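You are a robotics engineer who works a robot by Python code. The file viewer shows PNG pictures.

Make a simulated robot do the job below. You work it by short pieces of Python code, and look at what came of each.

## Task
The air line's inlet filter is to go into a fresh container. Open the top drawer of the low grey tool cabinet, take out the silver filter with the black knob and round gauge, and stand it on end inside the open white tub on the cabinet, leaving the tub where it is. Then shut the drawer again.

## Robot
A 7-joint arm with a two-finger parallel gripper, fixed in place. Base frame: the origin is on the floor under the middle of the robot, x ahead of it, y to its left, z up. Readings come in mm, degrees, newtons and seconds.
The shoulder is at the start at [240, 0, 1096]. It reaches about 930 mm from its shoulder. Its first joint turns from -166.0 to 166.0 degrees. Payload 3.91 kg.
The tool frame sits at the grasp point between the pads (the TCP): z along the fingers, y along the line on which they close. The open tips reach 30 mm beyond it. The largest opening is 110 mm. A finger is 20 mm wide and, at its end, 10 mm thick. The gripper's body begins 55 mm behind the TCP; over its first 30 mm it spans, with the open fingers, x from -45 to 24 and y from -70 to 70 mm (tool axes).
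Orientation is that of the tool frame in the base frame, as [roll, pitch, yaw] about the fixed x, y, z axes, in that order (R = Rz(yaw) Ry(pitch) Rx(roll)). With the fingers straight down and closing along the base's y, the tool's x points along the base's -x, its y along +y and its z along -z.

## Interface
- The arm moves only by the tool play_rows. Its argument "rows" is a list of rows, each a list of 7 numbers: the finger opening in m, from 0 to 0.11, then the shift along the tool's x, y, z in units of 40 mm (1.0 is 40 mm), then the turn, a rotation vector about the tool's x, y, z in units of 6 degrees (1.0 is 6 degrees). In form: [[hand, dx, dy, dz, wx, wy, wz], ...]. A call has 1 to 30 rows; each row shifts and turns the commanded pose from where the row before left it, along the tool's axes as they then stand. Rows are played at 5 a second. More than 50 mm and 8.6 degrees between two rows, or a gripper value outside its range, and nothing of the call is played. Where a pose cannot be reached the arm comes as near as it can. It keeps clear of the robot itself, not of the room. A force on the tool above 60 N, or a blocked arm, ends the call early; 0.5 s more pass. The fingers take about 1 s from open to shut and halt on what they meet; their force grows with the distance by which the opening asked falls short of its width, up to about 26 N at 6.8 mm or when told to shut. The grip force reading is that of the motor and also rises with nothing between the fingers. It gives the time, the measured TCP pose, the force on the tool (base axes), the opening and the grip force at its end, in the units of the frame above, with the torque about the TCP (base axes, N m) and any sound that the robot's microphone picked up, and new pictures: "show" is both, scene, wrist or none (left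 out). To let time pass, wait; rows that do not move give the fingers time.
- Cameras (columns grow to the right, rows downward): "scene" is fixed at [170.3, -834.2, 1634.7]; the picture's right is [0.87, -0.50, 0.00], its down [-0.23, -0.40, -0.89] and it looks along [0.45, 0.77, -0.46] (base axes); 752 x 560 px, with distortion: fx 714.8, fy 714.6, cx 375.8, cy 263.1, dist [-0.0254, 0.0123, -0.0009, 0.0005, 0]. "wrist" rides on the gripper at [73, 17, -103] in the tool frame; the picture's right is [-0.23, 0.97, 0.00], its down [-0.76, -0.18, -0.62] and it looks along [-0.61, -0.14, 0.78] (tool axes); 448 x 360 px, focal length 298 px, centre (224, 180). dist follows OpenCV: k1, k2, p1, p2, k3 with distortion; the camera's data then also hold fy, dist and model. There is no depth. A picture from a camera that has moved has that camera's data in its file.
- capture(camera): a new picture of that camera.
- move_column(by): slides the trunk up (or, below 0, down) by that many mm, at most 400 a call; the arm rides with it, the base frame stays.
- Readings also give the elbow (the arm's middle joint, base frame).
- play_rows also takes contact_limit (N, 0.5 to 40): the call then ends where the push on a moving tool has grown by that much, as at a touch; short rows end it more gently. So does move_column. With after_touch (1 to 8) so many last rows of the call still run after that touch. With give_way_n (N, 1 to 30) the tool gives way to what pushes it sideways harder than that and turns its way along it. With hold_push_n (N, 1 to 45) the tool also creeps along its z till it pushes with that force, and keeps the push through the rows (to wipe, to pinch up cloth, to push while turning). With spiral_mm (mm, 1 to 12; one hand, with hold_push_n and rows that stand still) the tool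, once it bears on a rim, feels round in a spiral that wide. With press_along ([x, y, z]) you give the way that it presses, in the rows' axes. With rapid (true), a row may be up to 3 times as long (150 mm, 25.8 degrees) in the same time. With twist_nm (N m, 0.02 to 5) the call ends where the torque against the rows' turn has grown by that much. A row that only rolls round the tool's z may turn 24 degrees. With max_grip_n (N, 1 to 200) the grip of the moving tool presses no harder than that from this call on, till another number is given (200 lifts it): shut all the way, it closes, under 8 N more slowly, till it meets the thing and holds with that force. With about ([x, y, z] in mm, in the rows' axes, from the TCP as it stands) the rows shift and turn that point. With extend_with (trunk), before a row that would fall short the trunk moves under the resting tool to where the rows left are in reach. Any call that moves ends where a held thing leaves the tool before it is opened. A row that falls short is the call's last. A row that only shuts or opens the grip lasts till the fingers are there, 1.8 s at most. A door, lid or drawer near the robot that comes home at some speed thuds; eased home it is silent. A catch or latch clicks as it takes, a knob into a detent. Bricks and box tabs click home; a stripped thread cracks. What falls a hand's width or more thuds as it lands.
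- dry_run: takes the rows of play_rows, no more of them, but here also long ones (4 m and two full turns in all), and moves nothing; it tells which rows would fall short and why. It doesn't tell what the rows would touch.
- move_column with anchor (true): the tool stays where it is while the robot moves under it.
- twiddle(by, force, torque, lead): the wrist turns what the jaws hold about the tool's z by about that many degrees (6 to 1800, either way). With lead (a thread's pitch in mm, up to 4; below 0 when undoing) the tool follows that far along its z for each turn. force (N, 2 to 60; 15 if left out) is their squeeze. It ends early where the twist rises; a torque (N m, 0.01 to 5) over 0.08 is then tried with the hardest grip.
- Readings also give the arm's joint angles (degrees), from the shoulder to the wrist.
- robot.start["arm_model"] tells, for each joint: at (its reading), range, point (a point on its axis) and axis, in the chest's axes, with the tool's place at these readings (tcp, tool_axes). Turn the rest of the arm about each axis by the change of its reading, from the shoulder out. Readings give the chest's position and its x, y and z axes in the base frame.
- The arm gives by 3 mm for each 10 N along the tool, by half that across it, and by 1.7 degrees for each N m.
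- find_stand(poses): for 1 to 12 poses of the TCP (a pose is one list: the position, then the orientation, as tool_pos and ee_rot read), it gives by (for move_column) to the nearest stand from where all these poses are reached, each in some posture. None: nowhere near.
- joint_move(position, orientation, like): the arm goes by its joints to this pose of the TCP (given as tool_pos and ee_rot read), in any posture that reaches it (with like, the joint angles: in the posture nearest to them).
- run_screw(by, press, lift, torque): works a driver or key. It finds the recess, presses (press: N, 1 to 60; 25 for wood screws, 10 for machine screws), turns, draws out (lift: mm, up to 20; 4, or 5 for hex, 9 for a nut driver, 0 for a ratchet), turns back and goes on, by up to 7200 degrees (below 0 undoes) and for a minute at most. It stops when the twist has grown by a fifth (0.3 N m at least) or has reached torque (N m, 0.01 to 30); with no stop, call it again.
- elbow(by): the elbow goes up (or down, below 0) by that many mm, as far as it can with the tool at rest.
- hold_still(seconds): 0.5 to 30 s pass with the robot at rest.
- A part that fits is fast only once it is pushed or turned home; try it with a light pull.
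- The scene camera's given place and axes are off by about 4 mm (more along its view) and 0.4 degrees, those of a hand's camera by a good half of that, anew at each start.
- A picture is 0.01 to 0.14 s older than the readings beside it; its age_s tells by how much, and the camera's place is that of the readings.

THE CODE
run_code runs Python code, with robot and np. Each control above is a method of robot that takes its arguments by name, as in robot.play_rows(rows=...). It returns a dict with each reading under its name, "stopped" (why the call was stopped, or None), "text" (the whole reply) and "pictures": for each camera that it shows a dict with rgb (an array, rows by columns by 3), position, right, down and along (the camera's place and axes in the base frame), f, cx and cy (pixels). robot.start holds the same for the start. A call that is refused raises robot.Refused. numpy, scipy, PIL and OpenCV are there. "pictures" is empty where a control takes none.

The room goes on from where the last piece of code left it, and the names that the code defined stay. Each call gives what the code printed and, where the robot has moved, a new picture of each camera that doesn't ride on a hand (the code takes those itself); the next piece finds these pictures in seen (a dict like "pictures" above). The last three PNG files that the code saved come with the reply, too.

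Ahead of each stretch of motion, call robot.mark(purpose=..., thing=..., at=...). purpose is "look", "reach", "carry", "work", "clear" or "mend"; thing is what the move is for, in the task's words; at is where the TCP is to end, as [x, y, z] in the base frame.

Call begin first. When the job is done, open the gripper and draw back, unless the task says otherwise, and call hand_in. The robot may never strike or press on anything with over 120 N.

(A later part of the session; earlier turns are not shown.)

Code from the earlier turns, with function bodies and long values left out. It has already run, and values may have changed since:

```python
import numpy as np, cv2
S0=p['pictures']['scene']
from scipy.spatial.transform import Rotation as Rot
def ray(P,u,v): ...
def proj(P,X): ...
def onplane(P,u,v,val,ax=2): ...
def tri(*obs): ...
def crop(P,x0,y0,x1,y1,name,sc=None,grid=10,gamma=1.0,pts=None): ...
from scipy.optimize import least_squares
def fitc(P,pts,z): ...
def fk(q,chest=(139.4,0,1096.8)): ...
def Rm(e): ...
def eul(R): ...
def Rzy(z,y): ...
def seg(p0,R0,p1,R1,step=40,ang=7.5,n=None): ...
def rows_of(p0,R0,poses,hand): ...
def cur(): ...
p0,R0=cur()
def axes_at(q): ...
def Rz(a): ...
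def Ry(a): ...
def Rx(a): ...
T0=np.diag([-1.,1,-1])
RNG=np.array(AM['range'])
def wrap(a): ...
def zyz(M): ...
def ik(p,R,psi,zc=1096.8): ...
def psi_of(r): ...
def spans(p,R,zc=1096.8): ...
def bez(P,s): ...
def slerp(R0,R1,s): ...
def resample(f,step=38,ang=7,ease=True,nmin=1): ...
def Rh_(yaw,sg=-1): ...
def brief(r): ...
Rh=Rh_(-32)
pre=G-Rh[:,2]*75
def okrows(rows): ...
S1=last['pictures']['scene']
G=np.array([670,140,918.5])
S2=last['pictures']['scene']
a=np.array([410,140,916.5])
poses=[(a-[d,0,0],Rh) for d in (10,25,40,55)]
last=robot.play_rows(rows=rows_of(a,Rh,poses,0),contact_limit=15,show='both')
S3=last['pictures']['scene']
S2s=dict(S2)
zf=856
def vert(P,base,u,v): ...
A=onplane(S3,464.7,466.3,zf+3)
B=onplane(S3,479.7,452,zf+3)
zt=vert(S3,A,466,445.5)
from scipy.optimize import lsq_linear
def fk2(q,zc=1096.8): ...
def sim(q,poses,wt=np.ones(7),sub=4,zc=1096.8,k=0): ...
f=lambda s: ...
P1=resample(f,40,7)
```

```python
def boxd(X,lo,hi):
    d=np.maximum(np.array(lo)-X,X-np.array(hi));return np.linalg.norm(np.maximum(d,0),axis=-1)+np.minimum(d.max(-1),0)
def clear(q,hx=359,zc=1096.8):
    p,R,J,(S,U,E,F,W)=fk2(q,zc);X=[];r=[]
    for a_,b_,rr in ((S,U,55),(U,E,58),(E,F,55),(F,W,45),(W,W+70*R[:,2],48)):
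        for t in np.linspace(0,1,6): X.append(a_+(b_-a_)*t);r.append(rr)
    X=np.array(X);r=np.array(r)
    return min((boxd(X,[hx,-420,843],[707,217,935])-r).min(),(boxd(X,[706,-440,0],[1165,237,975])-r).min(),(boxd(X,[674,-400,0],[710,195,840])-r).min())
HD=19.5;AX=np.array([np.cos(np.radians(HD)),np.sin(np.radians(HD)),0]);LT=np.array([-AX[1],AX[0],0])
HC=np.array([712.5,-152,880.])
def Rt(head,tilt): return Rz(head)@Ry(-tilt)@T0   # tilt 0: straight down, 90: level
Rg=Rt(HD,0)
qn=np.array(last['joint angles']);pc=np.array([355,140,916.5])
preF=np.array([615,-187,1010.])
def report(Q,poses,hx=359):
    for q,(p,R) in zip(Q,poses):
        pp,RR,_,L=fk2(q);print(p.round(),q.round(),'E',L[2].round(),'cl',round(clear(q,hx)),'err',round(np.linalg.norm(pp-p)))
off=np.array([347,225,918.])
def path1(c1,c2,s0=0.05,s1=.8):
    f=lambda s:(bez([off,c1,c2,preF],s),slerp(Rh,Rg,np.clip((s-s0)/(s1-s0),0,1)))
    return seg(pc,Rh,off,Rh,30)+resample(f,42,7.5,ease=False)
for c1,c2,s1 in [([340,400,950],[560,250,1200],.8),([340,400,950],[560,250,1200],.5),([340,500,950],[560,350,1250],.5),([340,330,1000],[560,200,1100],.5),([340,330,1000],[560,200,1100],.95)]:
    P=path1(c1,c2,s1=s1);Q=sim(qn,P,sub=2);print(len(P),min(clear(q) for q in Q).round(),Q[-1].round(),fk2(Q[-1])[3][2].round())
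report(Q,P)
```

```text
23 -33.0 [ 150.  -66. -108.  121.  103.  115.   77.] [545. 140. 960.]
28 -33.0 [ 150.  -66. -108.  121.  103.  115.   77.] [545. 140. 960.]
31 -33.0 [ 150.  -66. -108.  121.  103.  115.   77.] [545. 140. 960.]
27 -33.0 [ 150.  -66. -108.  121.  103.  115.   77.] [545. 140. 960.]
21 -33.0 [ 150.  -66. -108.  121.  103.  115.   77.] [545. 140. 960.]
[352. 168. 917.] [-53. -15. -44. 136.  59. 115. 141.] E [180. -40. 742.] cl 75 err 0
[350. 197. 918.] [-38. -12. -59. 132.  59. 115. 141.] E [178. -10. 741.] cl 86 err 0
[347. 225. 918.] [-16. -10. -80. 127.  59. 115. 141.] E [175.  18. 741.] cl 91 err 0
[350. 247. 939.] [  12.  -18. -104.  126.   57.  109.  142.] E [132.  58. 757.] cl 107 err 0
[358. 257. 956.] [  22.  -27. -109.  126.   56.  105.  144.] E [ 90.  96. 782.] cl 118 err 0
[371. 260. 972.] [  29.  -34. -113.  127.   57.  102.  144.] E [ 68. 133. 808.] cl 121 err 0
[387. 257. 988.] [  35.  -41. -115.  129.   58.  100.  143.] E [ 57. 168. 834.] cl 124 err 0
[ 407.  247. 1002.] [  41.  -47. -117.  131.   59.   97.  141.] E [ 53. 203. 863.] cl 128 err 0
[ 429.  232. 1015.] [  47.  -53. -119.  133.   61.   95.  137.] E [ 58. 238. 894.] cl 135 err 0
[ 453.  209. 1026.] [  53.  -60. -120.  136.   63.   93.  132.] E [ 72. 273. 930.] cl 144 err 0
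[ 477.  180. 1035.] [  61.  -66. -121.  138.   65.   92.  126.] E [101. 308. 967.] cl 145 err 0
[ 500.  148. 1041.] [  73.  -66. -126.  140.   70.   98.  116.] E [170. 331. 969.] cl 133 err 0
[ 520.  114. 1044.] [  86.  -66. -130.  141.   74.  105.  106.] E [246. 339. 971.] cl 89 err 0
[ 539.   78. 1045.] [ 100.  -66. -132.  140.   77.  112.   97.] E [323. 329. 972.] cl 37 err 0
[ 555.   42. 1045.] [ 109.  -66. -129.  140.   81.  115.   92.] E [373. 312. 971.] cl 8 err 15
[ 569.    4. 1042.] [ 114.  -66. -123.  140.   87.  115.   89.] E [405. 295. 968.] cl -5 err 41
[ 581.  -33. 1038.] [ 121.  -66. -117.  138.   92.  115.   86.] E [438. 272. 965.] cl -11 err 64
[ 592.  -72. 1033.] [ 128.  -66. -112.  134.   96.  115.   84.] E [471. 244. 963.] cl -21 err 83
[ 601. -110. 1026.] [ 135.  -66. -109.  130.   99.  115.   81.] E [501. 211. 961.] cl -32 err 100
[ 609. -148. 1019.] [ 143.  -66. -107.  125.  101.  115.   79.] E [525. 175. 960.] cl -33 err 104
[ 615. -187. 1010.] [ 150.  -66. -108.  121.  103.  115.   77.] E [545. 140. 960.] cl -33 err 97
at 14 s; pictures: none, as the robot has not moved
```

```python
import time
def fsim(q,poses,sub=2,zc=1096.8):
    q=np.array(q,float);out=[];p,R,_,_=fk2(q,zc)
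    for p1,R1 in poses:
        for j in list(range(sub,0,-1))+[1]:
            pc_,Rc,J,_=fk2(q,zc);e=np.r_[(p1-pc_)/1000,cv2.Rodrigues(R1@Rc.T)[0][:,0]]/j
            free=np.ones(7,bool);d=np.zeros(7)
            for _ in range(3):
                Jf=J[:,free];d[free]=Jf.T@np.linalg.solve(Jf@Jf.T+2e-5*np.eye(6),e-J[:,~free]@d[~free])
                qq=q+np.degrees(d);v=free&((qq<RNG[:,0])|(qq>RNG[:,1]))
                if not v.any():break
                d[v]=np.radians(np.clip(qq,RNG[:,0],RNG[:,1])-q)[v];free&=~v
            q=np.clip(q+np.degrees(d)/max(1,np.abs(d).max()/.4),RNG[:,0],RNG[:,1])
        out.append(q.copy())
    return np.array(out)
rvg=Rot.from_matrix(Rh.T@Rg).as_rotvec()
def mk(x):
    C=[off,x[0:3],x[3:6],x[6:9],preF];V=[np.zeros(3),x[9:12]/300,x[12:15]/300,x[15:18]/300,rvg]
    return lambda s:(bez(C,s),Rh@cv2.Rodrigues(bez(V,s))[0])
HP=np.array([[x,y,z] for x in(-10,10) for y in(-50,50) for z in (30,-10)]+[[x,y,z] for x in(-24,24) for y in(-72,72) for z in (-55,-105)]+[[95,20,-110],[-45,0,-95]],float)
def hclear(p,R,hx=359):
    X=p+HP@R.T;return min(boxd(X,[hx,-400,905],[hx+34,191,931]).min(),boxd(X,[hx+33,-420,843],[707,217,935]).min(),boxd(X,[706,-440,0],[1165,237,975]).min())
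lead=seg(pc,Rh,off,Rh,30);ql=fsim(qn,lead,4)[-1]
def cost(x,N=24):
    f=mk(x);P=[f(s) for s in np.linspace(0,1,N+1)];Q=fsim(ql,P[1:]);c=0;qp=ql
    for (pa,Ra),(p,R),q in zip(P[:-1],P[1:],Q):
        dp=np.linalg.norm(p-pa)/42;dr=np.degrees(np.linalg.norm(cv2.Rodrigues(Ra.T@R)[0]))/7.5
        c+=np.hypot(dp,dr)+.3*np.linalg.norm(q-qp)/15;qp=q
        pp,RR,_,L=fk2(q);c+=np.linalg.norm(pp-p)*.3+np.abs(RR-R).sum()*30
        c+=max(0,50-clear(q))*.3+max(0,min(45,12+.4*np.linalg.norm(p-off))-hclear(p,R))*.3+max(0,175-L[4][0])*.2+max(0,q[3]-142)*.3+max(0,170-L[2][0])*.2
    return c
def cem(cost,x0,sg,T=40,pop=40,seed=0):
    rng=np.random.default_rng(seed);m=np.array(x0,float);C=np.diag(np.ones(len(m))*sg**2);t0=time.time();best=(cost(m),m)
    while time.time()-t0<T:
        X=rng.multivariate_normal(m,C,pop);c=np.array([cost(x) for x in X]);i=np.argsort(c)[:pop//4]
        if c[i[0]]<best[0]:best=(c[i[0]],X[i[0]])
        D=X[i]-m;C=.75*C+.25*D.T@D/len(i);m=X[i].mean(0)
    return best
x0=np.r_[[400,400,900],[600,450,1100],[600,50,1200],rvg*30,rvg*150,rvg*280]
bc,bx=cem(cost,x0,70,T=45);print(bc,bx.round())
P=lead+resample(mk(bx),42,7.5,ease=False);Q=fsim(qn,P,4);print(len(P));report(Q,P)
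```

```text
34.428909340384934 [ 417.  374.  898.  470.  307. 1025.  648.  162. 1164.   84. -251.  105.
 -387.  349.   51. -400.   -2. -157.]
25
[352. 168. 917.] [-53. -15. -44. 136.  59. 115. 142.] E [179. -40. 742.] cl 75 err 0
[350. 197. 918.] [-38. -12. -59. 132.  59. 115. 141.] E [178. -10. 741.] cl 86 err 0
[347. 225. 918.] [-16. -10. -81. 127.  59. 115. 141.] E [175.  18. 741.] cl 92 err 0
[358. 247. 916.] [-18.  -9. -78. 126.  63. 110. 146.] E [182.  17. 740.] cl 89 err 0
[379. 278. 920.] [-33.   2. -66. 125.  72. 115. 147.] E [245.  42. 738.] cl 54 err 0
[401. 296. 932.] [-81.   7. -14. 124.  77. 115. 147.] E [244.  78. 744.] cl 57 err 0
[417. 301. 944.] [-97.  12.   7. 124.  79. 115. 145.] E [230. 110. 752.] cl 68 err 0
[432. 300. 956.] [-104.   18.   19.  124.   80.  115.  141.] E [217. 141. 765.] cl 76 err 0
[446. 296. 969.] [-107.   24.   27.  124.   80.  115.  138.] E [205. 173. 781.] cl 82 err 0
[460. 289. 982.] [-107.   31.   32.  124.   79.  115.  133.] E [197. 205. 802.] cl 88 err 0
[474. 279. 995.] [-106.   37.   36.  124.   78.  115.  128.] E [195. 237. 827.] cl 93 err 0
[ 490.  265. 1009.] [-103.   44.   40.  124.   77.  115.  122.] E [199. 268. 857.] cl 95 err 0
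[ 506.  247. 1023.] [-100.   51.   43.  123.   75.  115.  116.] E [211. 296. 890.] cl 94 err 0
[ 525.  223. 1038.] [-96.  58.  45. 123.  73. 115. 109.] E [234. 319. 926.] cl 84 err 0
[ 545.  191. 1053.] [-90.  64.  47. 122.  71. 115. 101.] E [266. 334. 961.] cl 70 err 0
[ 563.  157. 1063.] [-84.  69.  49. 122.  69. 114.  94.] E [301. 341. 992.] cl 62 err 0
[ 578.  120. 1070.] [-79.  74.  51. 122.  68. 113.  88.] E [ 335.  340. 1018.] cl 59 err 0
[ 591.   82. 1073.] [-73.  77.  53. 122.  68. 112.  83.] E [ 369.  333. 1040.] cl 60 err 0
[ 601.   44. 1072.] [-68.  81.  55. 122.  69. 110.  78.] E [ 402.  321. 1058.] cl 65 err 0
[ 609.    4. 1068.] [-62.  83.  57. 122.  70. 109.  75.] E [ 434.  304. 1074.] cl 74 err 0
[ 615.  -35. 1061.] [-56.  86.  60. 122.  72. 107.  73.] E [ 465.  283. 1087.] cl 83 err 0
[ 618.  -74. 1051.] [-50.  88.  63. 122.  74. 106.  71.] E [ 494.  258. 1098.] cl 92 err 0
[ 619. -112. 1039.] [-44.  89.  66. 121.  76. 106.  71.] E [ 521.  228. 1106.] cl 100 err 0
[ 618. -150. 1025.] [-38.  90.  69. 119.  78. 105.  71.] E [ 545.  194. 1112.] cl 106 err 0
[ 615. -187. 1010.] [-31.  91.  72. 117.  81. 105.  73.] E [ 565.  157. 1116.] cl 110 err 0
at 14 s; pictures: none, as the robot has not moved
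```

```python
rows=[[.05,0,0,0,0,0,0]]+rows_of(pc,Rh,P,[.05]*6+[.075]*(len(P)-6))
if okrows(rows):
    robot.mark(purpose='clear',thing='top drawer handle',at=P[9][0].tolist())
    last=robot.play_rows(rows=rows[:11]);brief(last)
    Q2=fsim(last['joint angles'],P[10:],4);cl=min(clear(q) for q in Q2);print(cl,Q2[-1].round())
    if last['stopped'] is None and cl>35 and Q2[-1][1]>75 and okrows(rows[11:]):
        robot.mark(purpose='reach',thing='silver filter',at=preF.tolist())
        last=robot.play_rows(rows=rows[11:],show='both');brief(last)
        W4=last['pictures']['wrist'];S4=last['pictures']['scene']
        crop(W4,120,40,340,260,'a.png',gamma=.6,grid=10)
```

```text
{'stopped': None, 'time': 16.4, 'tool_pos': [379.9, 279.5, 917.6], 'ee_rot': [-89.5, 6.9, -110.7], 'contact_force': [-1.0, -0.7, -0.5], 'wrist_torque': [0.02, 0.02, 0.01], 'width': 49.7, 'grip_force': 0.1, 'joint angles': [0.5, -11.3, -93.1, 124.5, 67.0, 102.7, 151.5], 'elbow': [168.3, 35.2, 741.8], 'chest position': [140.2, 0.3, 1096.7]}
["out of reach, approached as far as the arm can: row 7 (row 7: the arm would meet the robot's body; short by 31.0 mm and 7.0 degrees)", "joints allow a turn about the tool's z of: [20.0, 0.0]"]
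-32.5111104692719 [ 150.  -66. -108.  121.  103.  115.   77.]
at 16 s; pictures: scene
```

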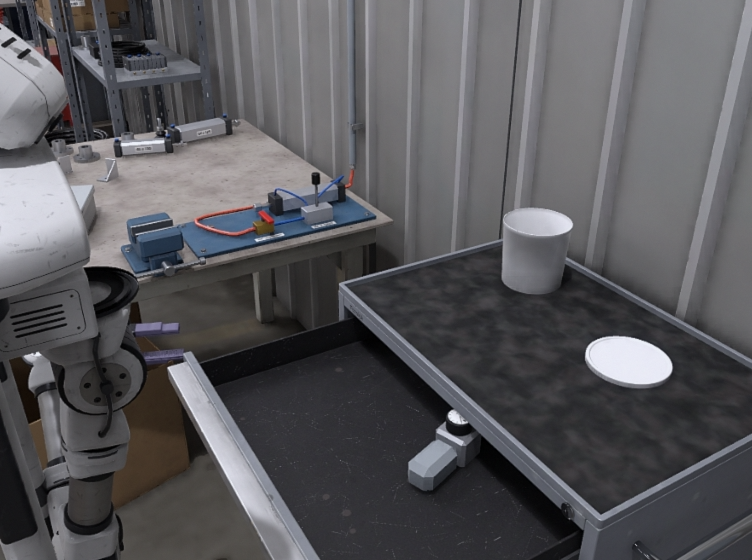

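```python
qn=np.array(last['joint angles'])
qt=np.array([-110,44,45,122,77,108,122.])
for t in np.linspace(0,1,11):
    q=qn+(qt-qn)*t;p,R,_,L=fk2(q);print(p.round(),L[2].round(),L[4].round(),round(clear(q)),round(hclear(p,R)))
pt_,Rt_,_,_=fk2(qt)
for c1,c2,s1 in [([520,280,1100],[620,50,1120],.9),([520,280,1100],[620,50,1120],.7),([540,280,1120],[620,50,1150],.7)]:
    f=lambda s:(bez([pt_,c1,c2,preF],s),slerp(Rt_,Rg,min(1,s/s1)))
    P=resample(f,42,7.5);Q=sim(qt,P,sub=2);print(len(P),min(clear(q) for q in Q).round(),Q[-1].round(),fk2(Q[-1])[3][2].round())
report(Q,P)
```

```text
[380. 279. 920.] [168.  36. 744.] [188. 352. 919.] 96 47
[410. 268. 923.] [204.  29. 738.] [222. 349. 905.] 79 32
[439. 263. 940.] [240.  35. 737.] [257. 353. 908.] 63 24
[464. 262. 966.] [271.  53. 740.] [289. 361. 929.] 33 21
[484. 263. 996.] [294.  81. 748.] [314. 372. 962.] 14 27
[ 498.  263. 1026.] [305. 116. 760.] [ 333.  382. 1004.] -1 50
[ 508.  264. 1048.] [302. 154. 776.] [ 345.  389. 1048.] -10 69
[ 513.  265. 1059.] [287. 191. 793.] [ 354.  390. 1088.] 7 77
[ 514.  268. 1056.] [259. 223. 813.] [ 361.  389. 1118.] 39 75
[ 508.  275. 1036.] [220. 247. 834.] [ 367.  388. 1133.] 77 67
[ 491.  286. 1002.] [172. 260. 855.] [ 369.  389. 1130.] 109 65
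15 82.0 [-32.  95.  75. 117.  78. 101.  74.] [ 561.  162. 1138.]
15 90.0 [-32.  95.  75. 117.  78. 101.  74.] [ 561.  162. 1138.]
16 95.0 [-33.  96.  75. 117.  77. 100.  74.] [ 559.  164. 1146.]
[ 497.  284. 1015.] [-108.   48.   45.  121.   76.  108.  121.] E [176. 278. 874.] cl 110 err 0
[ 510.  274. 1041.] [-104.   55.   44.  121.   75.  109.  120.] E [190. 306. 911.] cl 111 err 0
[ 524.  257. 1062.] [-100.   61.   44.  121.   74.  110.  117.] E [209. 328. 947.] cl 106 err 0
[ 538.  232. 1079.] [-95.  67.  45. 121.  73. 111. 115.] E [232. 343. 982.] cl 99 err 0
[ 551.  201. 1092.] [-91.  73.  46. 122.  72. 112. 112.] E [ 261.  352. 1016.] cl 96 err 0
[ 565.  164. 1100.] [-85.  79.  48. 123.  71. 113. 108.] E [ 295.  354. 1049.] cl 95 err 0
[ 576.  127. 1103.] [-80.  84.  50. 123.  70. 113. 104.] E [ 331.  350. 1079.] cl 99 err 0
[ 586.   89. 1102.] [-74.  88.  53. 123.  69. 113. 101.] E [ 368.  338. 1105.] cl 105 err 0
[ 594.   50. 1098.] [-67.  92.  56. 123.  69. 113.  97.] E [ 405.  321. 1127.] cl 115 err 0
[ 601.   12. 1091.] [-61.  95.  59. 122.  69. 113.  94.] E [ 439.  298. 1144.] cl 125 err 0
[ 606.  -25. 1081.] [-56.  96.  62. 122.  69. 110.  90.] E [ 465.  278. 1149.] cl 125 err 0
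[ 610.  -63. 1069.] [-51.  96.  65. 121.  71. 108.  86.] E [ 490.  256. 1152.] cl 126 err 0
[ 613.  -99. 1055.] [-46.  97.  68. 120.  72. 105.  82.] E [ 512.  231. 1153.] cl 125 err 0
[ 615. -135. 1038.] [-40.  97.  71. 119.  74. 103.  79.] E [ 533.  205. 1152.] cl 124 err 0
[ 615. -170. 1020.] [-35.  97.  74. 118.  76. 101.  75.] E [ 551.  178. 1149.] cl 122 err 0
[ 615. -187. 1010.] [-33.  96.  75. 117.  77. 100.  74.] E [ 559.  164. 1146.] cl 121 err 0
at 16 s; pictures: none, as the robot has not moved
```

```python
def jcost(x):
    c=0;pp=None
    for t in np.linspace(0,1,9):
        q=qn+(x-qn)*t;p,R,_,L=fk2(q)
        c+=max(0,60-clear(q))+max(0,47-hclear(p,R))+max(0,186-L[4][0])+max(0,168-L[2][0]+t*10)
        if pp is not None:c+=np.hypot(np.linalg.norm(p-pp)/42,np.degrees(Rot.from_matrix(Rp.T@R).magnitude())/7.5)
        pp=p;Rp=R
    c+=np.hypot(np.linalg.norm(p-[520,270,1060])/42,np.degrees(Rot.from_matrix(R.T@slerp(Rh,Rg,.6)).magnitude())/7.5)
    c+=max(0,20-x[1])+max(0,x[0]+95)*.3+max(0,x[5]-110)
    return c
bc,qt=cem(jcost,[-110,22,20,123,72,105,140],5,T=15);print(bc,qt.round(1))
for t in np.linspace(0,1,9):
    q=qn+(qt-qn)*t;p,R,_,L=fk2(q);print(p.round(),eul(R).round(),L[2].round(),L[4].round(),round(clear(q)),round(hclear(p,R)))
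pt_,Rt_,_,_=fk2(qt)
for c1,c2,s1 in [([500,330,1080],[620,100,1150],.7),([500,350,1080],[620,100,1150],.5),([480,380,1100],[620,150,1200],.5)]:
    f=lambda s:(bez([pt_,c1,c2,preF],s),slerp(Rt_,Rg,min(1,s/s1)))
    P=resample(f,42,7.5);Q=sim(qt,P,sub=2);print(len(P),min(clear(q) for q in Q).round(),Q[-1].round(),fk2(Q[-1])[3][2].round())
```

```text
21.149372514168086 [-135.8   14.1   46.4  120.6   84.1   95.   161.4]
[380. 279. 920.] [ -90.    7. -111.] [168.  36. 744.] [188. 352. 919.] 96 47
[394. 279. 911.] [ -86.    6. -109.] [190.  21. 739.] [200. 345. 898.] 86 47
[409. 285. 912.] [ -84.    7. -106.] [213.  18. 737.] [214. 345. 891.] 76 54
[423. 296. 922.] [ -82.    9. -105.] [232.  27. 736.] [227. 351. 895.] 67 67
[432. 311. 935.] [ -82.   12. -103.] [243.  43. 738.] [235. 362. 909.] 60 82
[436. 328. 947.] [ -84.   16. -102.] [242.  64. 741.] [237. 374. 927.] 60 90
[434. 343. 951.] [ -88.   19. -101.] [230.  82. 745.] [234. 384. 945.] 68 103
[427. 357. 945.] [ -93.   21. -101.] [208.  94. 749.] [225. 391. 956.] 79 118
[414. 367. 925.] [ -99.   21. -101.] [178.  96. 754.] [213. 393. 957.] 92 122
20 98.0 [-34. 101.  78. 117.  75.  95.  75.] [ 552.  167. 1173.]
23 98.0 [-34. 103.  79. 117.  73.  93.  76.] [ 548.  167. 1185.]
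24 99.0 [-35. 108.  82. 117.  70.  89.  77.] [ 539.  167. 1212.]
at 16 s; pictures: none, as the robot has not moved
```

```python
qt=np.array([-128,16,37,120.5,82,99,155.])
cl=[]
for t in np.linspace(0,1,9):
    q=qn+(qt-qn)*t;p,R,_,L=fk2(q);cl.append(min(clear(q),hclear(p,R)))
pt_,Rt_,_,L=fk2(qt);print(pt_.round(),eul(Rt_).round(),L[2].round(),np.round(cl))
assert min(cl)>42
robot.mark(purpose='reach',thing='silver filter',at=preF.tolist())
last=robot.joint_move(position=pt_.tolist(),orientation=eul(Rt_).tolist(),like=qt.tolist());brief(last)
if last['stopped'] is None:
    p,R=cur()
    f=lambda s:(bez([p,[500,320,1080],[620,80,1130],preF],s),slerp(R,Rg,min(1,s/.8)))
    P=resample(f,42,7.5);Q=sim(last['joint angles'],P,sub=2);cl=min(clear(q) for q in Q);print(len(P),cl,Q[-1].round(),min(hclear(*x) for x in P))
    rows=rows_of(p,R,P,.075)
    if cl>70 and Q[-1][1]>80 and okrows(rows):
        last=robot.play_rows(rows=rows,show='both');brief(last)
        W4=last['pictures']['wrist'];S4=last['pictures']['scene']
        crop(W4,120,40,340,260,'a.png',gamma=.6,grid=10)
```

```text
[404. 364. 942.] [-100.   17. -103.] [179. 113. 759.] [47. 46. 51. 64. 57. 57. 66. 77. 92.]
{'stopped': None, 'time': 21.3, 'tool_pos': [403.8, 364.0, 942.7], 'ee_rot': [-99.8, 16.8, -103.0], 'contact_force': [-0.1, -0.3, -0.3], 'wrist_torque': [0.0, -0.05, -0.01], 'width': 49.7, 'grip_force': 0.1, 'joint angles': [-124.2, 15.2, 32.5, 120.5, 82.5, 100.1, 154.9], 'elbow': [187.8, 111.3, 756.8], 'chest position': [140.2, 0.2, 1096.7]}
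[]
18 78.6540987078912 [-32.  94.  74. 117.  79. 103.  73.] 45.0
{'stopped': None, 'time': 25.4, 'tool_pos': [614.1, -187.4, 1007.8], 'ee_rot': [179.9, -0.2, -160.4], 'contact_force': [0.2, -0.4, 0.0], 'wrist_torque': [-0.04, 0.01, -0.04], 'width': 75.3, 'grip_force': 0.1, 'joint angles': [-34.6, 105.3, 80.7, 117.1, 71.9, 91.1, 76.4], 'elbow': [544.9, 164.6, 1197.4], 'chest position': [140.2, 0.2, 1096.9]}
["joints allow a turn about the tool's z of: [100.0, -250.0]"]
at 25 s; pictures: scene, a.png
```

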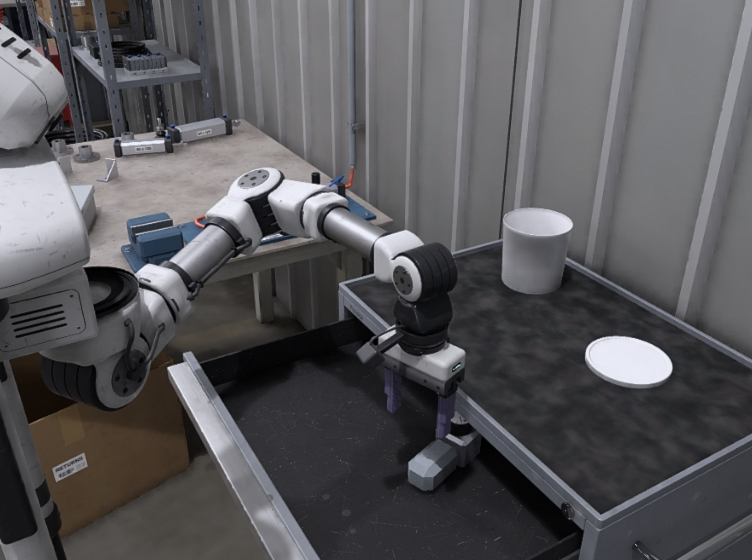

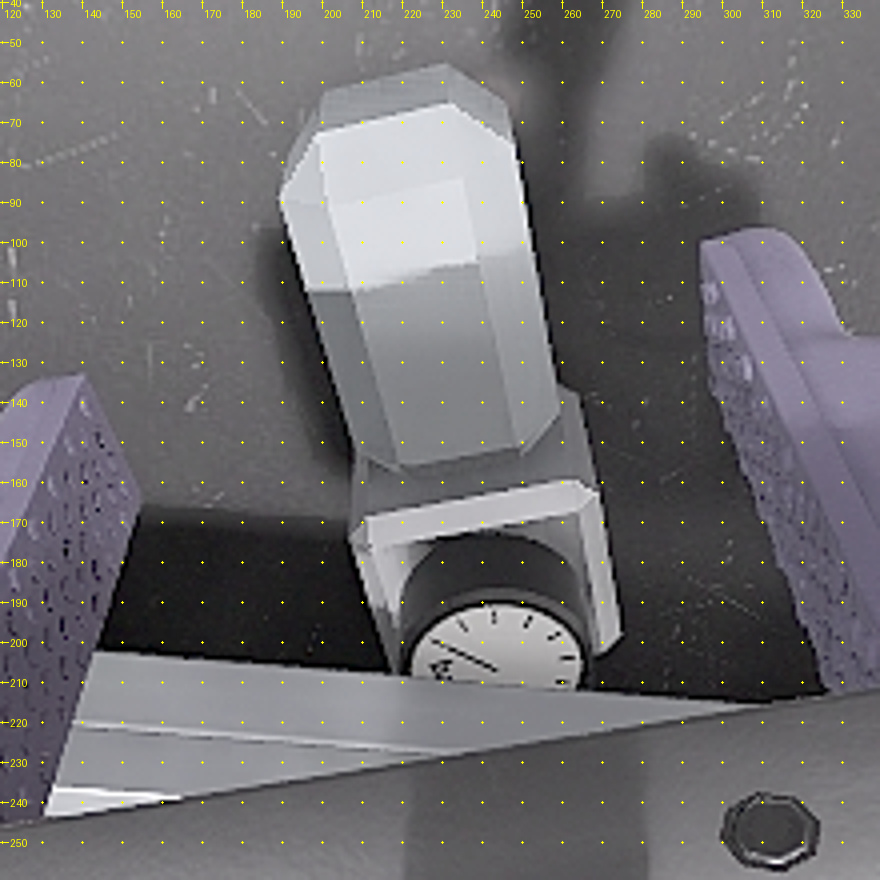

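```python
for n,(s_,w_) in dict(b5=((423.5,476.8),(199.3,73)),b6=((409.5,469),(232.3,65)),b2=((433.5,476.5),(189.7,88)),b7=((407.5,462),(247.7,75.5)),b4=((428,467.5),(201.5,90.5)),b9=((414,460),(235,83.5)),b3=((451.5,446.3),(219,156.5)),b8=((438.5,439.3),(249.5,151)),b1=((456.7,454.8),(209,151)),h1=((461.5,445.5),(211,169)),h2=((436.5,432.5),(263,159.5)),h3=((435.5,429.5),(269,162.5)),h4=((466,445.5),(206.7,174))).items():
    print(n,tri((S3,*s_),(W4,*w_)))
for u,v in [(145,202),(300,215),(140,220),(225,227),(135,236),(165,239)]: print(onplane(W4,u,v,707,0).round(1))
print([onplane(W4,u,v,935).round(1) for u,v in [(145,202),(300,215)]],[onplane(W4,u,v,972).round(1) for u,v in [(135,236),(165,239)]])
print(onplane(W4,275.3,198,900),onplane(W4,244,207,925))
crop(S4,340,230,500,450,'a.png',gamma=.6,grid=20,pts=proj(S4,[cur()[0]+cur()[1]@np.array(v) for v in ([-45,0,-105],[-24,-65,-65],[24,-65,-65],[24,65,-65],[73,17,-103],[0,-37,30],[0,37,30])]))
```

```text
b5 (array([ 614.4, -205. ,  893.6]), [0.9, 0.9])
b6 (array([ 605.8, -181.9,  893.6]), [1.2, 1.2])
b2 (array([ 626.8, -211.6,  893.5]), [0.5, 0.5])
b7 (array([ 610.7, -169.8,  895.4]), [1.8, 1.8])
b4 (array([ 623.1, -202.3,  904.9]), [0.5, 0.5])
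b9 (array([ 615. , -179. ,  904.5]), [1.1, 1.1])
b3 (array([ 676.8, -184.3,  906.6]), [0.4, 0.4])
b8 (array([ 670.3, -159.8,  904.3]), [0.3, 0.3])
b1 (array([ 680.6, -192.8,  894.6]), [0.0, 0.0])
h1 (array([ 691. , -189.7,  905.8]), [0.3, 0.3])
h2 (array([ 675.1, -147.8,  906.9]), [0.7, 0.7])
h3 (array([ 676.7, -142.6,  908.2]), [0.7, 0.7])
h4 (array([ 696.9, -193. ,  905.7]), [0.3, 0.3])
[ 707.  -239.9  936.7]
[ 707.  -113.9  937. ]
[ 707.  -239.5  956.4]
[ 707.  -176.   956.8]
[ 707.  -239.6  971.9]
[ 707.  -218.6  972.6]
[array([ 708.6, -240.3,  935. ]), array([ 708.9, -112.9,  935. ])] [array([ 706.9, -239.5,  972. ]), array([ 707.7, -218.7,  972. ])]
[ 722.71039102 -125.95949119  900.        ] [ 714.40722947 -158.64500889  925.        ]
at 25 s; pictures: a.png
```

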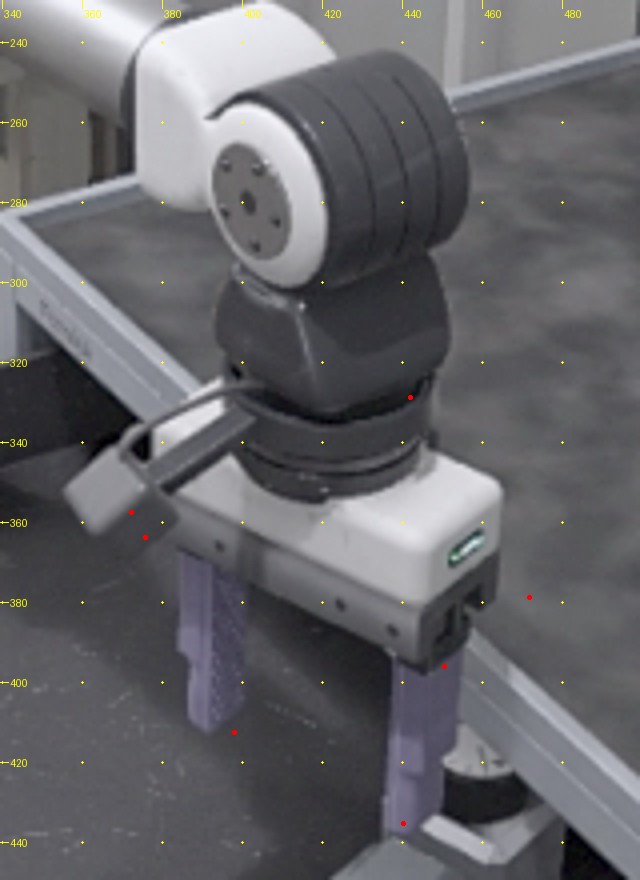

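```python
GF=np.array([650.3,-179.2,892.5])
P=resample(lambda s:(bez([preF,[648,-180,975],[650.3,-179.2,950],GF],s),Rg),22)
rows=rows_of(preF,Rg,P,.075)
assert okrows(rows)
robot.mark(purpose='reach',thing='silver filter',at=GF.tolist())
last=robot.play_rows(rows=rows,show='wrist');brief(last)
W5=last['pictures']['wrist'];crop(W5,0,0,448,360,'a.png',gamma=.7,grid=40)
if last['stopped'] is None and np.linalg.norm(last['contact_force'])<5:
    last=robot.play_rows(rows=[[0,0,0,0,0,0,0]],show='wrist');brief(last)
    W6=last['pictures']['wrist'];crop(W6,0,0,448,360,'b.png',gamma=.7,grid=40);L6=last
```

```text
{'stopped': None, 'time': 27.2, 'tool_pos': [651.5, -178.7, 890.6], 'ee_rot': [179.8, -0.3, -160.4], 'contact_force': [0.0, -0.5, 0.3], 'wrist_torque': [0.04, -0.01, 0.0], 'width': 75.3, 'grip_force': 0.1, 'joint angles': [-33.6, 96.7, 94.5, 114.6, 85.4, 83.2, 80.0], 'elbow': [557.9, 168.7, 1136.5], 'chest position': [140.2, 0.2, 1096.9]}
["joints allow a turn about the tool's z of: [90.0, -260.0]"]
{'stopped': None, 'time': 28.4, 'tool_pos': [651.9, -178.6, 890.7], 'ee_rot': [179.9, -0.4, -160.3], 'contact_force': [0.5, -0.4, 0.4], 'wrist_torque': [-0.05, 0.23, 0.03], 'width': 45.8, 'grip_force': 25.9, 'joint angles': [-33.6, 96.7, 94.5, 114.5, 85.4, 83.2, 80.0], 'elbow': [557.9, 168.7, 1136.5], 'chest position': [140.2, 0.2, 1096.9]}
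['mean force: [-0.05, 0.06, 0.03]', "joints allow a turn about the tool's z of: [90.0, -260.0]"]
at 28 s; pictures: scene, a.png, b.png
```

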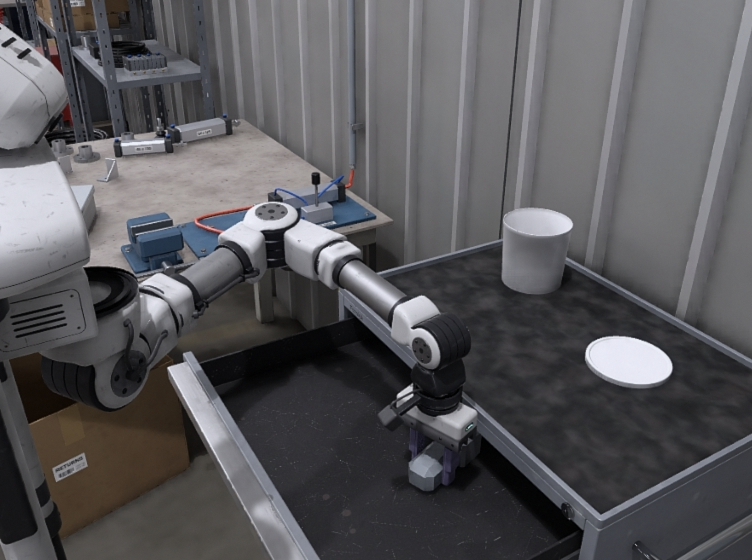

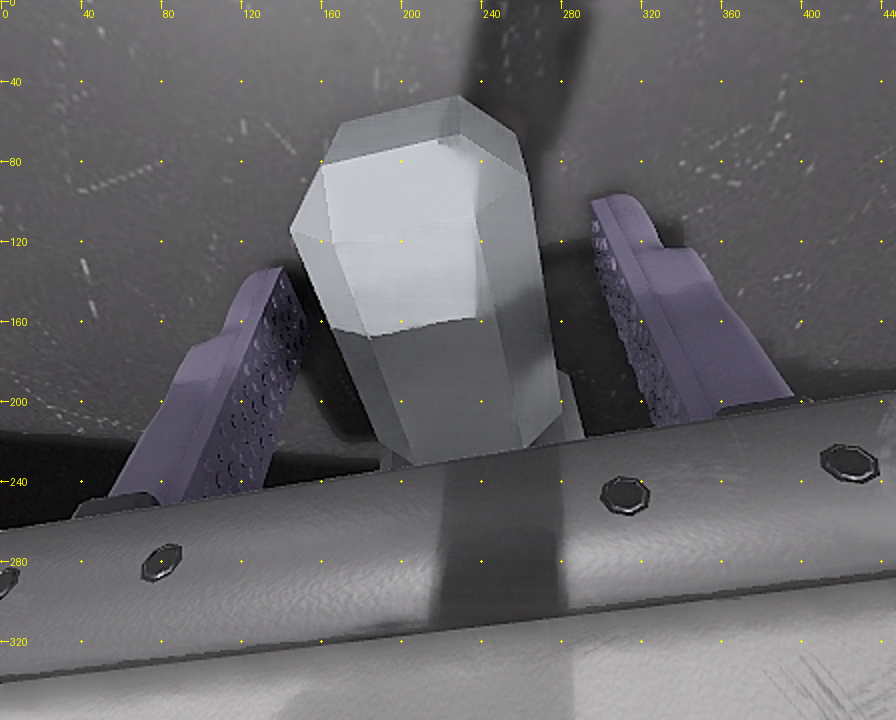

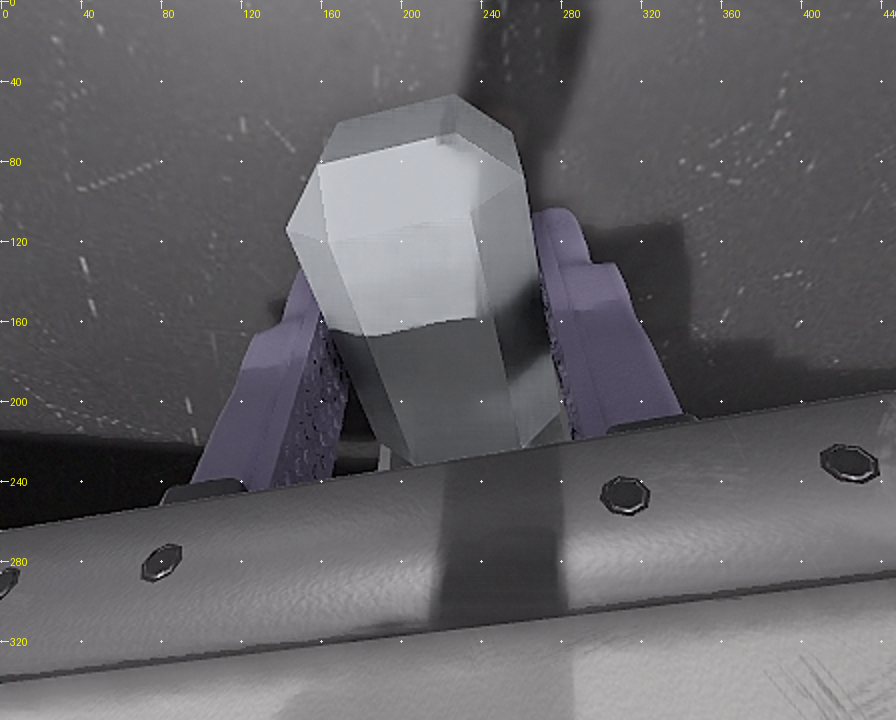

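```python
outp=np.array([565,-182,895.5]);up=np.array([640,-150,1040.]);Rup=Rt(15,45)
P=[(GF+[-5,0,2],Rg),(GF+[-18,-.5,3],Rg),(GF+[-38,-1,3],Rg),(GF+[-61,-2,3],Rg),(outp,Rg)]
P+=resample(lambda s:(bez([outp,[540,-182,900],[560,-170,1010],up],s),slerp(Rg,Rup,np.clip((s-.15)/.85,0,1))),28,6,ease=False)
ST=np.array([760,-110,1020.]);Rst=Rt(15,90)
Pn=resample(lambda s:(bez([up,[740,-120,1070],ST],s),slerp(Rup,Rst,min(1,s/.8))),28,6)
Q=sim(last['joint angles'],P+Pn);report(Q,P+Pn)
print(okrows(rows_of(GF,Rg,P+Pn,0)))
print([ (p+R@[-135,0,10]).round() for p,R in P[4:]])
```

```text
[ 645. -179.  894.] [-34.  97.  94. 116.  85.  83.  79.] E [ 557.  169. 1139.] cl 34 err 0
[ 632. -180.  896.] [-34.  97.  94. 118.  85.  83.  77.] E [ 555.  172. 1140.] cl 44 err 0
[ 612. -180.  896.] [-35.  98.  94. 121.  85.  83.  74.] E [ 554.  174. 1142.] cl 48 err 0
[ 589. -181.  896.] [-35.  98.  93. 125.  86.  83.  71.] E [ 553.  176. 1144.] cl 48 err 0
[ 565. -182.  896.] [-35.  98.  93. 129.  86.  82.  67.] E [ 552.  177. 1145.] cl 48 err 0
[ 556. -181.  909.] [-35. 100.  91. 132.  86.  83.  64.] E [ 550.  176. 1159.] cl 61 err 0
[ 555. -179.  923.] [-35. 103.  90. 134.  88.  85.  61.] E [ 549.  170. 1177.] cl 74 err 0
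[ 558. -176.  940.] [-34. 106.  88. 136.  90.  86.  59.] E [ 546.  166. 1196.] cl 88 err 0
[ 563. -173.  958.] [-34. 109.  87. 137.  91.  88.  58.] E [ 541.  162. 1215.] cl 103 err 0
[ 572. -170.  978.] [-35. 112.  85. 138.  92.  89.  58.] E [ 535.  160. 1232.] cl 118 err 0
[ 584. -166.  997.] [-35. 114.  83. 138.  94.  91.  59.] E [ 527.  159. 1248.] cl 132 err 0
[ 600. -161. 1014.] [-36. 117.  83. 138.  97.  92.  60.] E [ 520.  160. 1262.] cl 142 err 0
[ 618. -156. 1029.] [-37. 118.  83. 137. 101.  92.  61.] E [ 513.  161. 1272.] cl 146 err 0
[ 640. -150. 1040.] [-38. 120.  84. 136. 106.  92.  63.] E [ 507.  162. 1279.] cl 146 err 0
[ 650. -147. 1043.] [-38. 121.  86. 136. 109.  92.  62.] E [ 506.  161. 1282.] cl 146 err 0
[ 668. -142. 1047.] [-37. 122.  88. 136. 115.  92.  61.] E [ 504.  158. 1287.] cl 145 err 0
[ 684. -137. 1050.] [-37. 123.  92. 136. 121.  92.  60.] E [ 504.  154. 1290.] cl 137 err 0
[ 699. -132. 1051.] [-36. 123.  96. 136. 128.  93.  58.] E [ 506.  149. 1292.] cl 127 err 0
[ 712. -127. 1051.] [-34. 124. 100. 135. 134.  95.  56.] E [ 510.  142. 1291.] cl 115 err 0
[ 724. -124. 1049.] [-32. 123. 105. 135. 141.  97.  54.] E [ 516.  135. 1288.] cl 101 err 0
[ 735. -120. 1046.] [-30. 123. 110. 134. 148.  99.  51.] E [ 524.  127. 1282.] cl 85 err 0
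[ 744. -117. 1041.] [-28. 122. 115. 133. 154. 103.  49.] E [ 533.  118. 1274.] cl 67 err 0
[ 754. -113. 1031.] [-26. 120. 120. 131. 160. 104.  48.] E [ 541.  112. 1263.] cl 48 err 0
[ 760. -110. 1020.] [-25. 119. 121. 130. 161. 104.  47.] E [ 546.  112. 1255.] cl 37 err 0
True
[array([ 692., -137.,  886.]), array([ 683., -136.,  906.]), array([ 683., -135.,  932.]), array([ 685., -135.,  961.]), array([ 688., -133.,  992.]), array([ 694., -132., 1023.]), array([ 702., -130., 1054.]), array([ 712., -128., 1083.]), array([ 724., -126., 1108.]), array([ 739., -123., 1128.])]
at 28 s; pictures: scene
```

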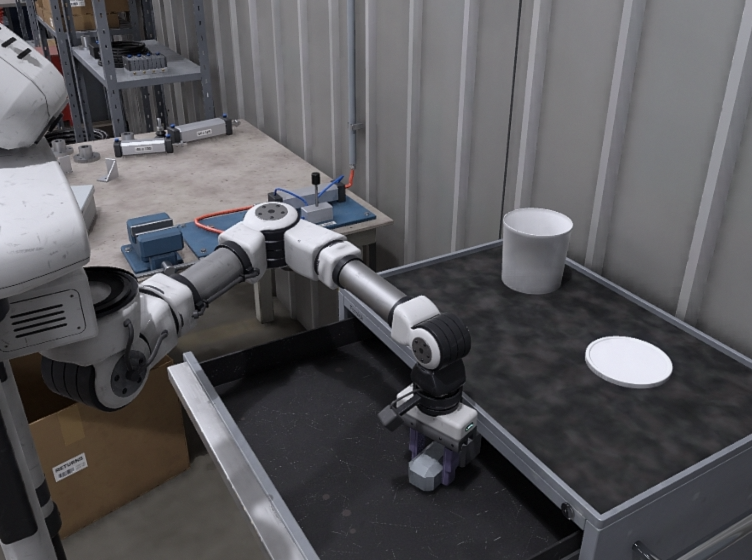

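```python
outp=np.array([555,-182,895.5])
P=[(GF+[-5,0,2],Rg),(GF+[-18,-.5,3],Rg),(GF+[-38,-1,3],Rg),(GF+[-61,-2,3],Rg),(GF+[-82,-2.5,3],Rg),(outp,Rg)]
robot.mark(purpose='carry',thing='silver filter',at=outp.tolist())
last=robot.play_rows(rows=rows_of(GF,Rg,P,0),show='both');brief(last)
W7=last['pictures']['wrist'];S7=last['pictures']['scene']
crop(W7,0,0,448,360,'b.png',gamma=.7,grid=40);crop(S7,330,400,490,530,'a.png',gamma=.6,grid=10)
```

```text
{'stopped': None, 'time': 30.0, 'tool_pos': [556.1, -182.2, 895.1], 'ee_rot': [180.0, -0.7, -160.3], 'contact_force': [-0.8, 0.4, -3.2], 'wrist_torque': [-0.06, 0.22, -0.01], 'width': 45.8, 'grip_force': 26.2, 'joint angles': [-35.3, 98.2, 93.2, 130.5, 85.2, 82.1, 65.8], 'elbow': [551.0, 174.7, 1143.1], 'chest position': [140.3, 0.1, 1096.9]}
["joints allow a turn about the tool's z of: [100.0, -240.0]"]
at 30 s; pictures: scene, b.png, a.png
```

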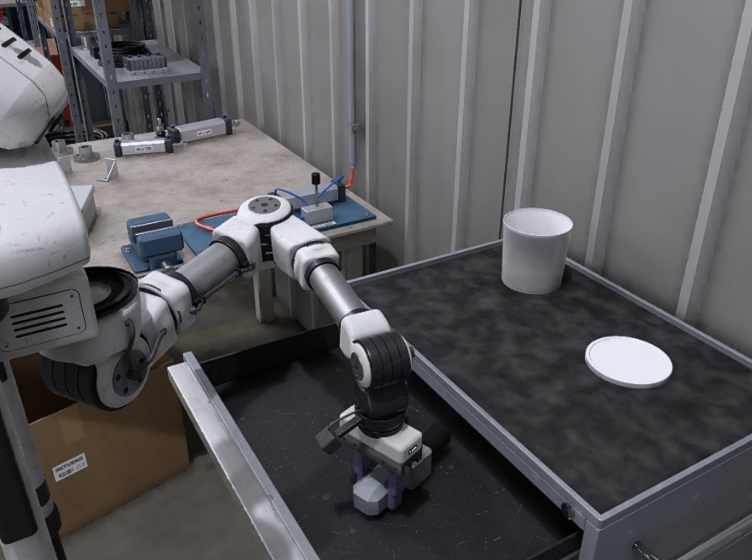

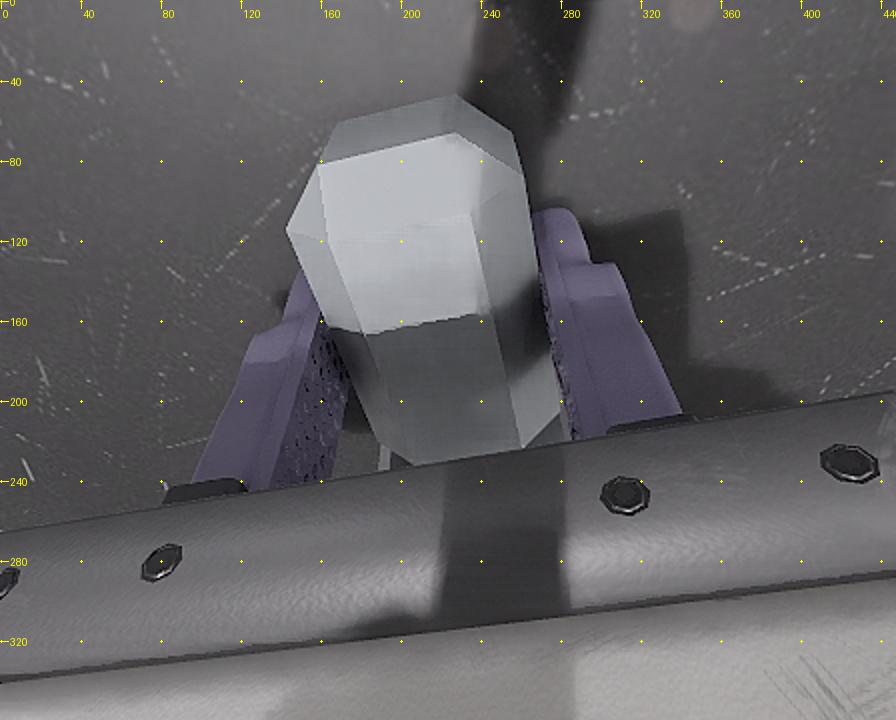

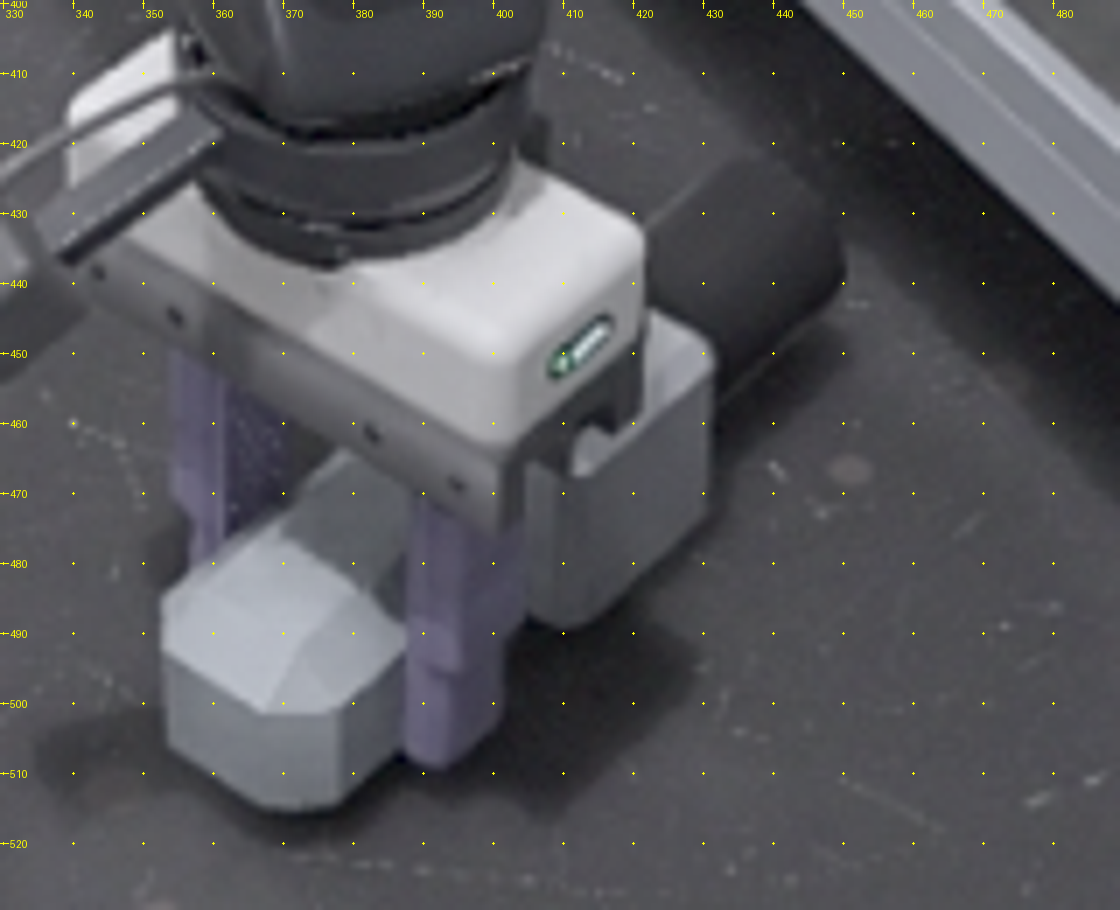

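```python
L7=last
for n,(s_,w_,w5) in dict(b5=((423.5,476.8),(199.3,73),(160.5,82)),b6=((409.5,469),(232.3,65),(229.5,66.5)),b2=((433.5,476.5),(189.7,88),(144.5,115)),b7=((407.5,462),(247.7,75.5),(263,88)),b4=((428,467.5),(201.5,90.5),(165,121)),e1=((423,490.3),(201.3,62),(170,61))).items():
    X,e=tri((W4,*w_),(W5,*w5),(S3,*s_));print(n,X,e,(Rm(L6['ee_rot']).T@(X-L6['tool_pos'])).round(1))
p,R=cur()
def ring(x,r,zc=11): return [p+R@np.array([x,r*np.cos(t),zc+r*np.sin(t)]) for t in np.linspace(0,2*np.pi,24,endpoint=False)]
def sq(x,h,zc=11): return [p+R@np.array([x,a_*h,zc+b_*h]) for a_ in(-1,1) for b_ in (-1,1)]
crop(S7,330,400,490,530,'a.png',gamma=.5,grid=20,pts=proj(S7,ring(-135,19)+sq(44,12.5)+sq(-34,24)+sq(-87,24)))
```

```text
b5 [ 615.3 -204.6  893.1] [0.7, 1.1, 1.3] [ 43.2 -12.1  -2.1]
b6 [ 606.9 -181.5  893.2] [0.7, 1.6, 1.9] [43.4 12.4 -2.2]
b2 [ 627.9 -210.9  892.9] [0.9, 1.6, 1.1] [ 33.5 -22.3  -2. ]
b7 [ 611.8 -169.5  895.2] [1.1, 1.8, 2.7] [34.7 22.1 -4.2]
b4 [ 624.  -201.7  904.2] [0.8, 1.1, 0.9] [ 34.1 -12.3 -13.3]
e1 [ 615.6 -204.8  866.9] [0.6, 1.6, 1.6] [ 42.8 -12.5  24.1]
at 30 s; pictures: a.png
```

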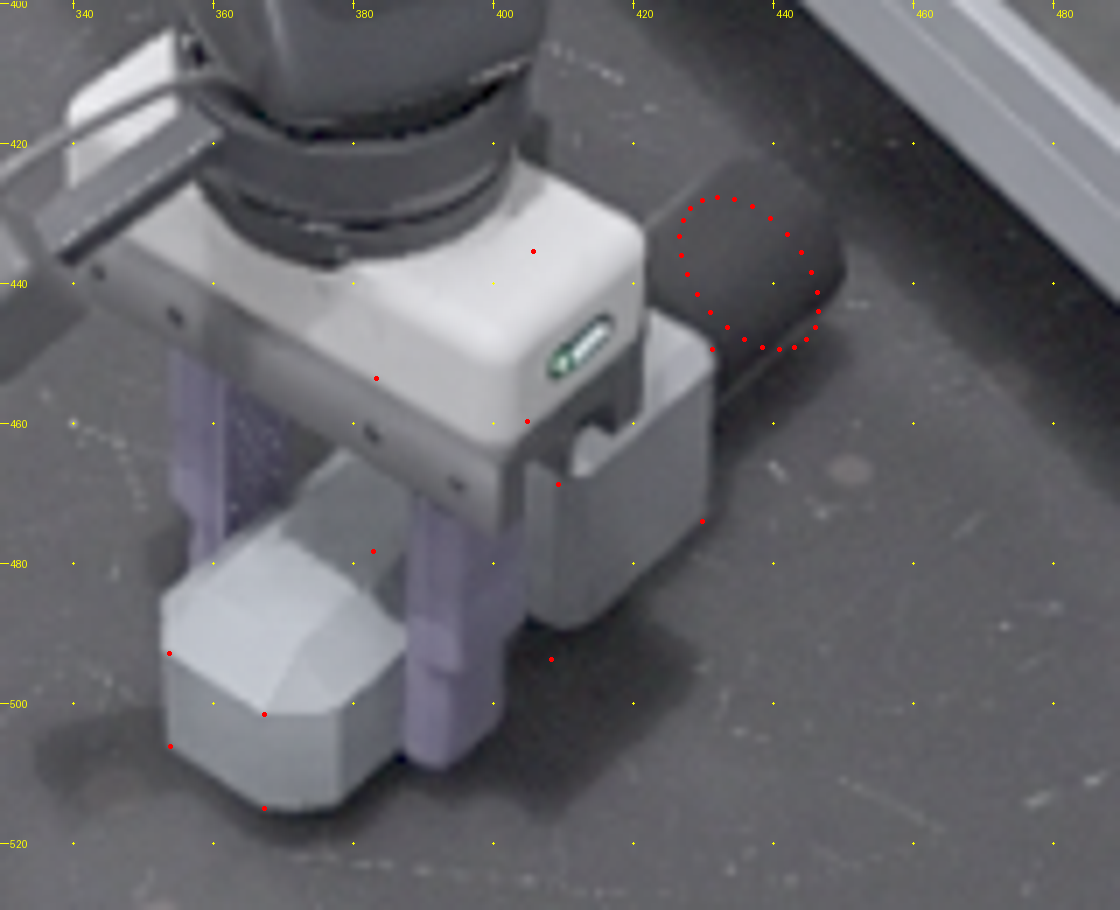

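```python
Rst=Rt(10,90);ST=np.array([759,-90,1022.])
f=lambda s:(bez([outp,[545,-182,990],[620,-140,1060],[759,-90,1085],ST],s),slerp(Rg,Rst,np.clip((s-.03)/.82,0,1)))
P=resample(f,30,6)
Q=sim(last['joint angles'],P);report(Q,P)
FP=np.array([[-145,y,11+z] for y in(-20,20) for z in (-20,20)]+[[44,y,11+z] for y in(-22,22) for z in (-22,22)]+[[-88,y,11+27] for y in (-27,27)],float)
print([round(boxd(p+FP@R.T,[706,-440,0],[1165,237,975]).min()) for p,R in P],[round(hclear(p,R)) for p,R in P])
rows=rows_of(outp,Rg,P,0)
assert min(boxd(p+FP@R.T,[706,-440,0],[1165,237,975]).min() for p,R in P[:-1])>7 and okrows(rows)
robot.mark(purpose='carry',thing='silver filter',at=[759,-90,1008])
last=robot.play_rows(rows=rows,show='both');brief(last)
W8=last['pictures']['wrist'];S8=last['pictures']['scene']
crop(W8,0,0,448,360,'b.png',gamma=.7,grid=40)
p,R=cur();crop(S8,380,220,520,380,'a.png',gamma=.6,grid=20,pts=proj(S8,ring(-143,19)+sq(44,12.5)))
```

```text
[ 554. -182.  909.] [-35. 100.  91. 131.  84.  83.  65.] E [ 550.  177. 1156.] cl 61 err 0
[ 555. -180.  928.] [-35. 103.  89. 134.  86.  84.  62.] E [ 547.  173. 1177.] cl 79 err 0
[ 559. -177.  946.] [-35. 106.  87. 135.  88.  86.  60.] E [ 543.  169. 1198.] cl 95 err 0
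[ 566. -173.  963.] [-35. 109.  86. 137.  90.  87.  59.] E [ 538.  166. 1216.] cl 108 err 0
[ 574. -169.  979.] [-36. 112.  85. 138.  93.  88.  58.] E [ 532.  165. 1233.] cl 119 err 0
[ 585. -163.  994.] [-36. 114.  84. 139.  96.  90.  58.] E [ 525.  165. 1248.] cl 128 err 0
[ 598. -157. 1007.] [-37. 116.  84. 140. 100.  90.  58.] E [ 517.  165. 1260.] cl 134 err 0
[ 613. -150. 1019.] [-38. 118.  84. 140. 104.  91.  58.] E [ 510.  166. 1271.] cl 137 err 0
[ 628. -143. 1029.] [-39. 120.  85. 141. 110.  91.  58.] E [ 503.  168. 1280.] cl 138 err 0
[ 645. -136. 1038.] [-40. 122.  87. 141. 116.  91.  58.] E [ 498.  168. 1287.] cl 136 err 0
[ 662. -128. 1045.] [-40. 123.  90. 141. 122.  91.  57.] E [ 494.  168. 1292.] cl 132 err 0
[ 679. -121. 1050.] [-40. 124.  94. 141. 130.  92.  56.] E [ 492.  167. 1295.] cl 125 err 0
[ 696. -114. 1054.] [-40. 124.  98. 141. 138.  93.  55.] E [ 494.  165. 1294.] cl 116 err 0
[ 712. -108. 1055.] [-39. 124. 103. 140. 146.  94.  54.] E [ 498.  162. 1292.] cl 104 err 0
[ 726. -102. 1054.] [-37. 124. 108. 139. 154.  96.  52.] E [ 504.  157. 1287.] cl 89 err 0
[ 739.  -97. 1050.] [-35. 123. 114. 137. 162.  98.  50.] E [ 513.  152. 1279.] cl 72 err 0
[ 756.  -91. 1036.] [-31. 124. 121. 134. 164.  98.  46.] E [ 521.  131. 1283.] cl 55 err 5
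[ 759.  -90. 1022.] [-28. 124. 125. 133. 164.  98.  43.] E [ 528.  117. 1282.] cl 40 err 8
[8, 4, 0, 4, 32, 37, 54, 74, 77, 56, 37, 25, 26, 29, 30, 30, 17, 3] [-36, -38, -21, -5, 11, 26, 40, 53, 57, 50, 49, 54, 58, 53, 40, 24, 6, -8]
Traceback (most recent call last):
  File "code30", line 9, in <module>
    assert min(boxd(p+FP@R.T,[706,-440,0],[1165,237,975]).min() for p,R in P[:-1])>7 and okrows(rows)
           ^^^^^^^^^^^^^^^^^^^^^^^^^^^^^^^^^^^^^^^^^^^^^^^^^^^^^^^^^^^^^^^^^^^^^^^^^^^^^^^^^^^^^^^^^^
AssertionError
at 30 s; pictures: none, as the robot has not moved
```

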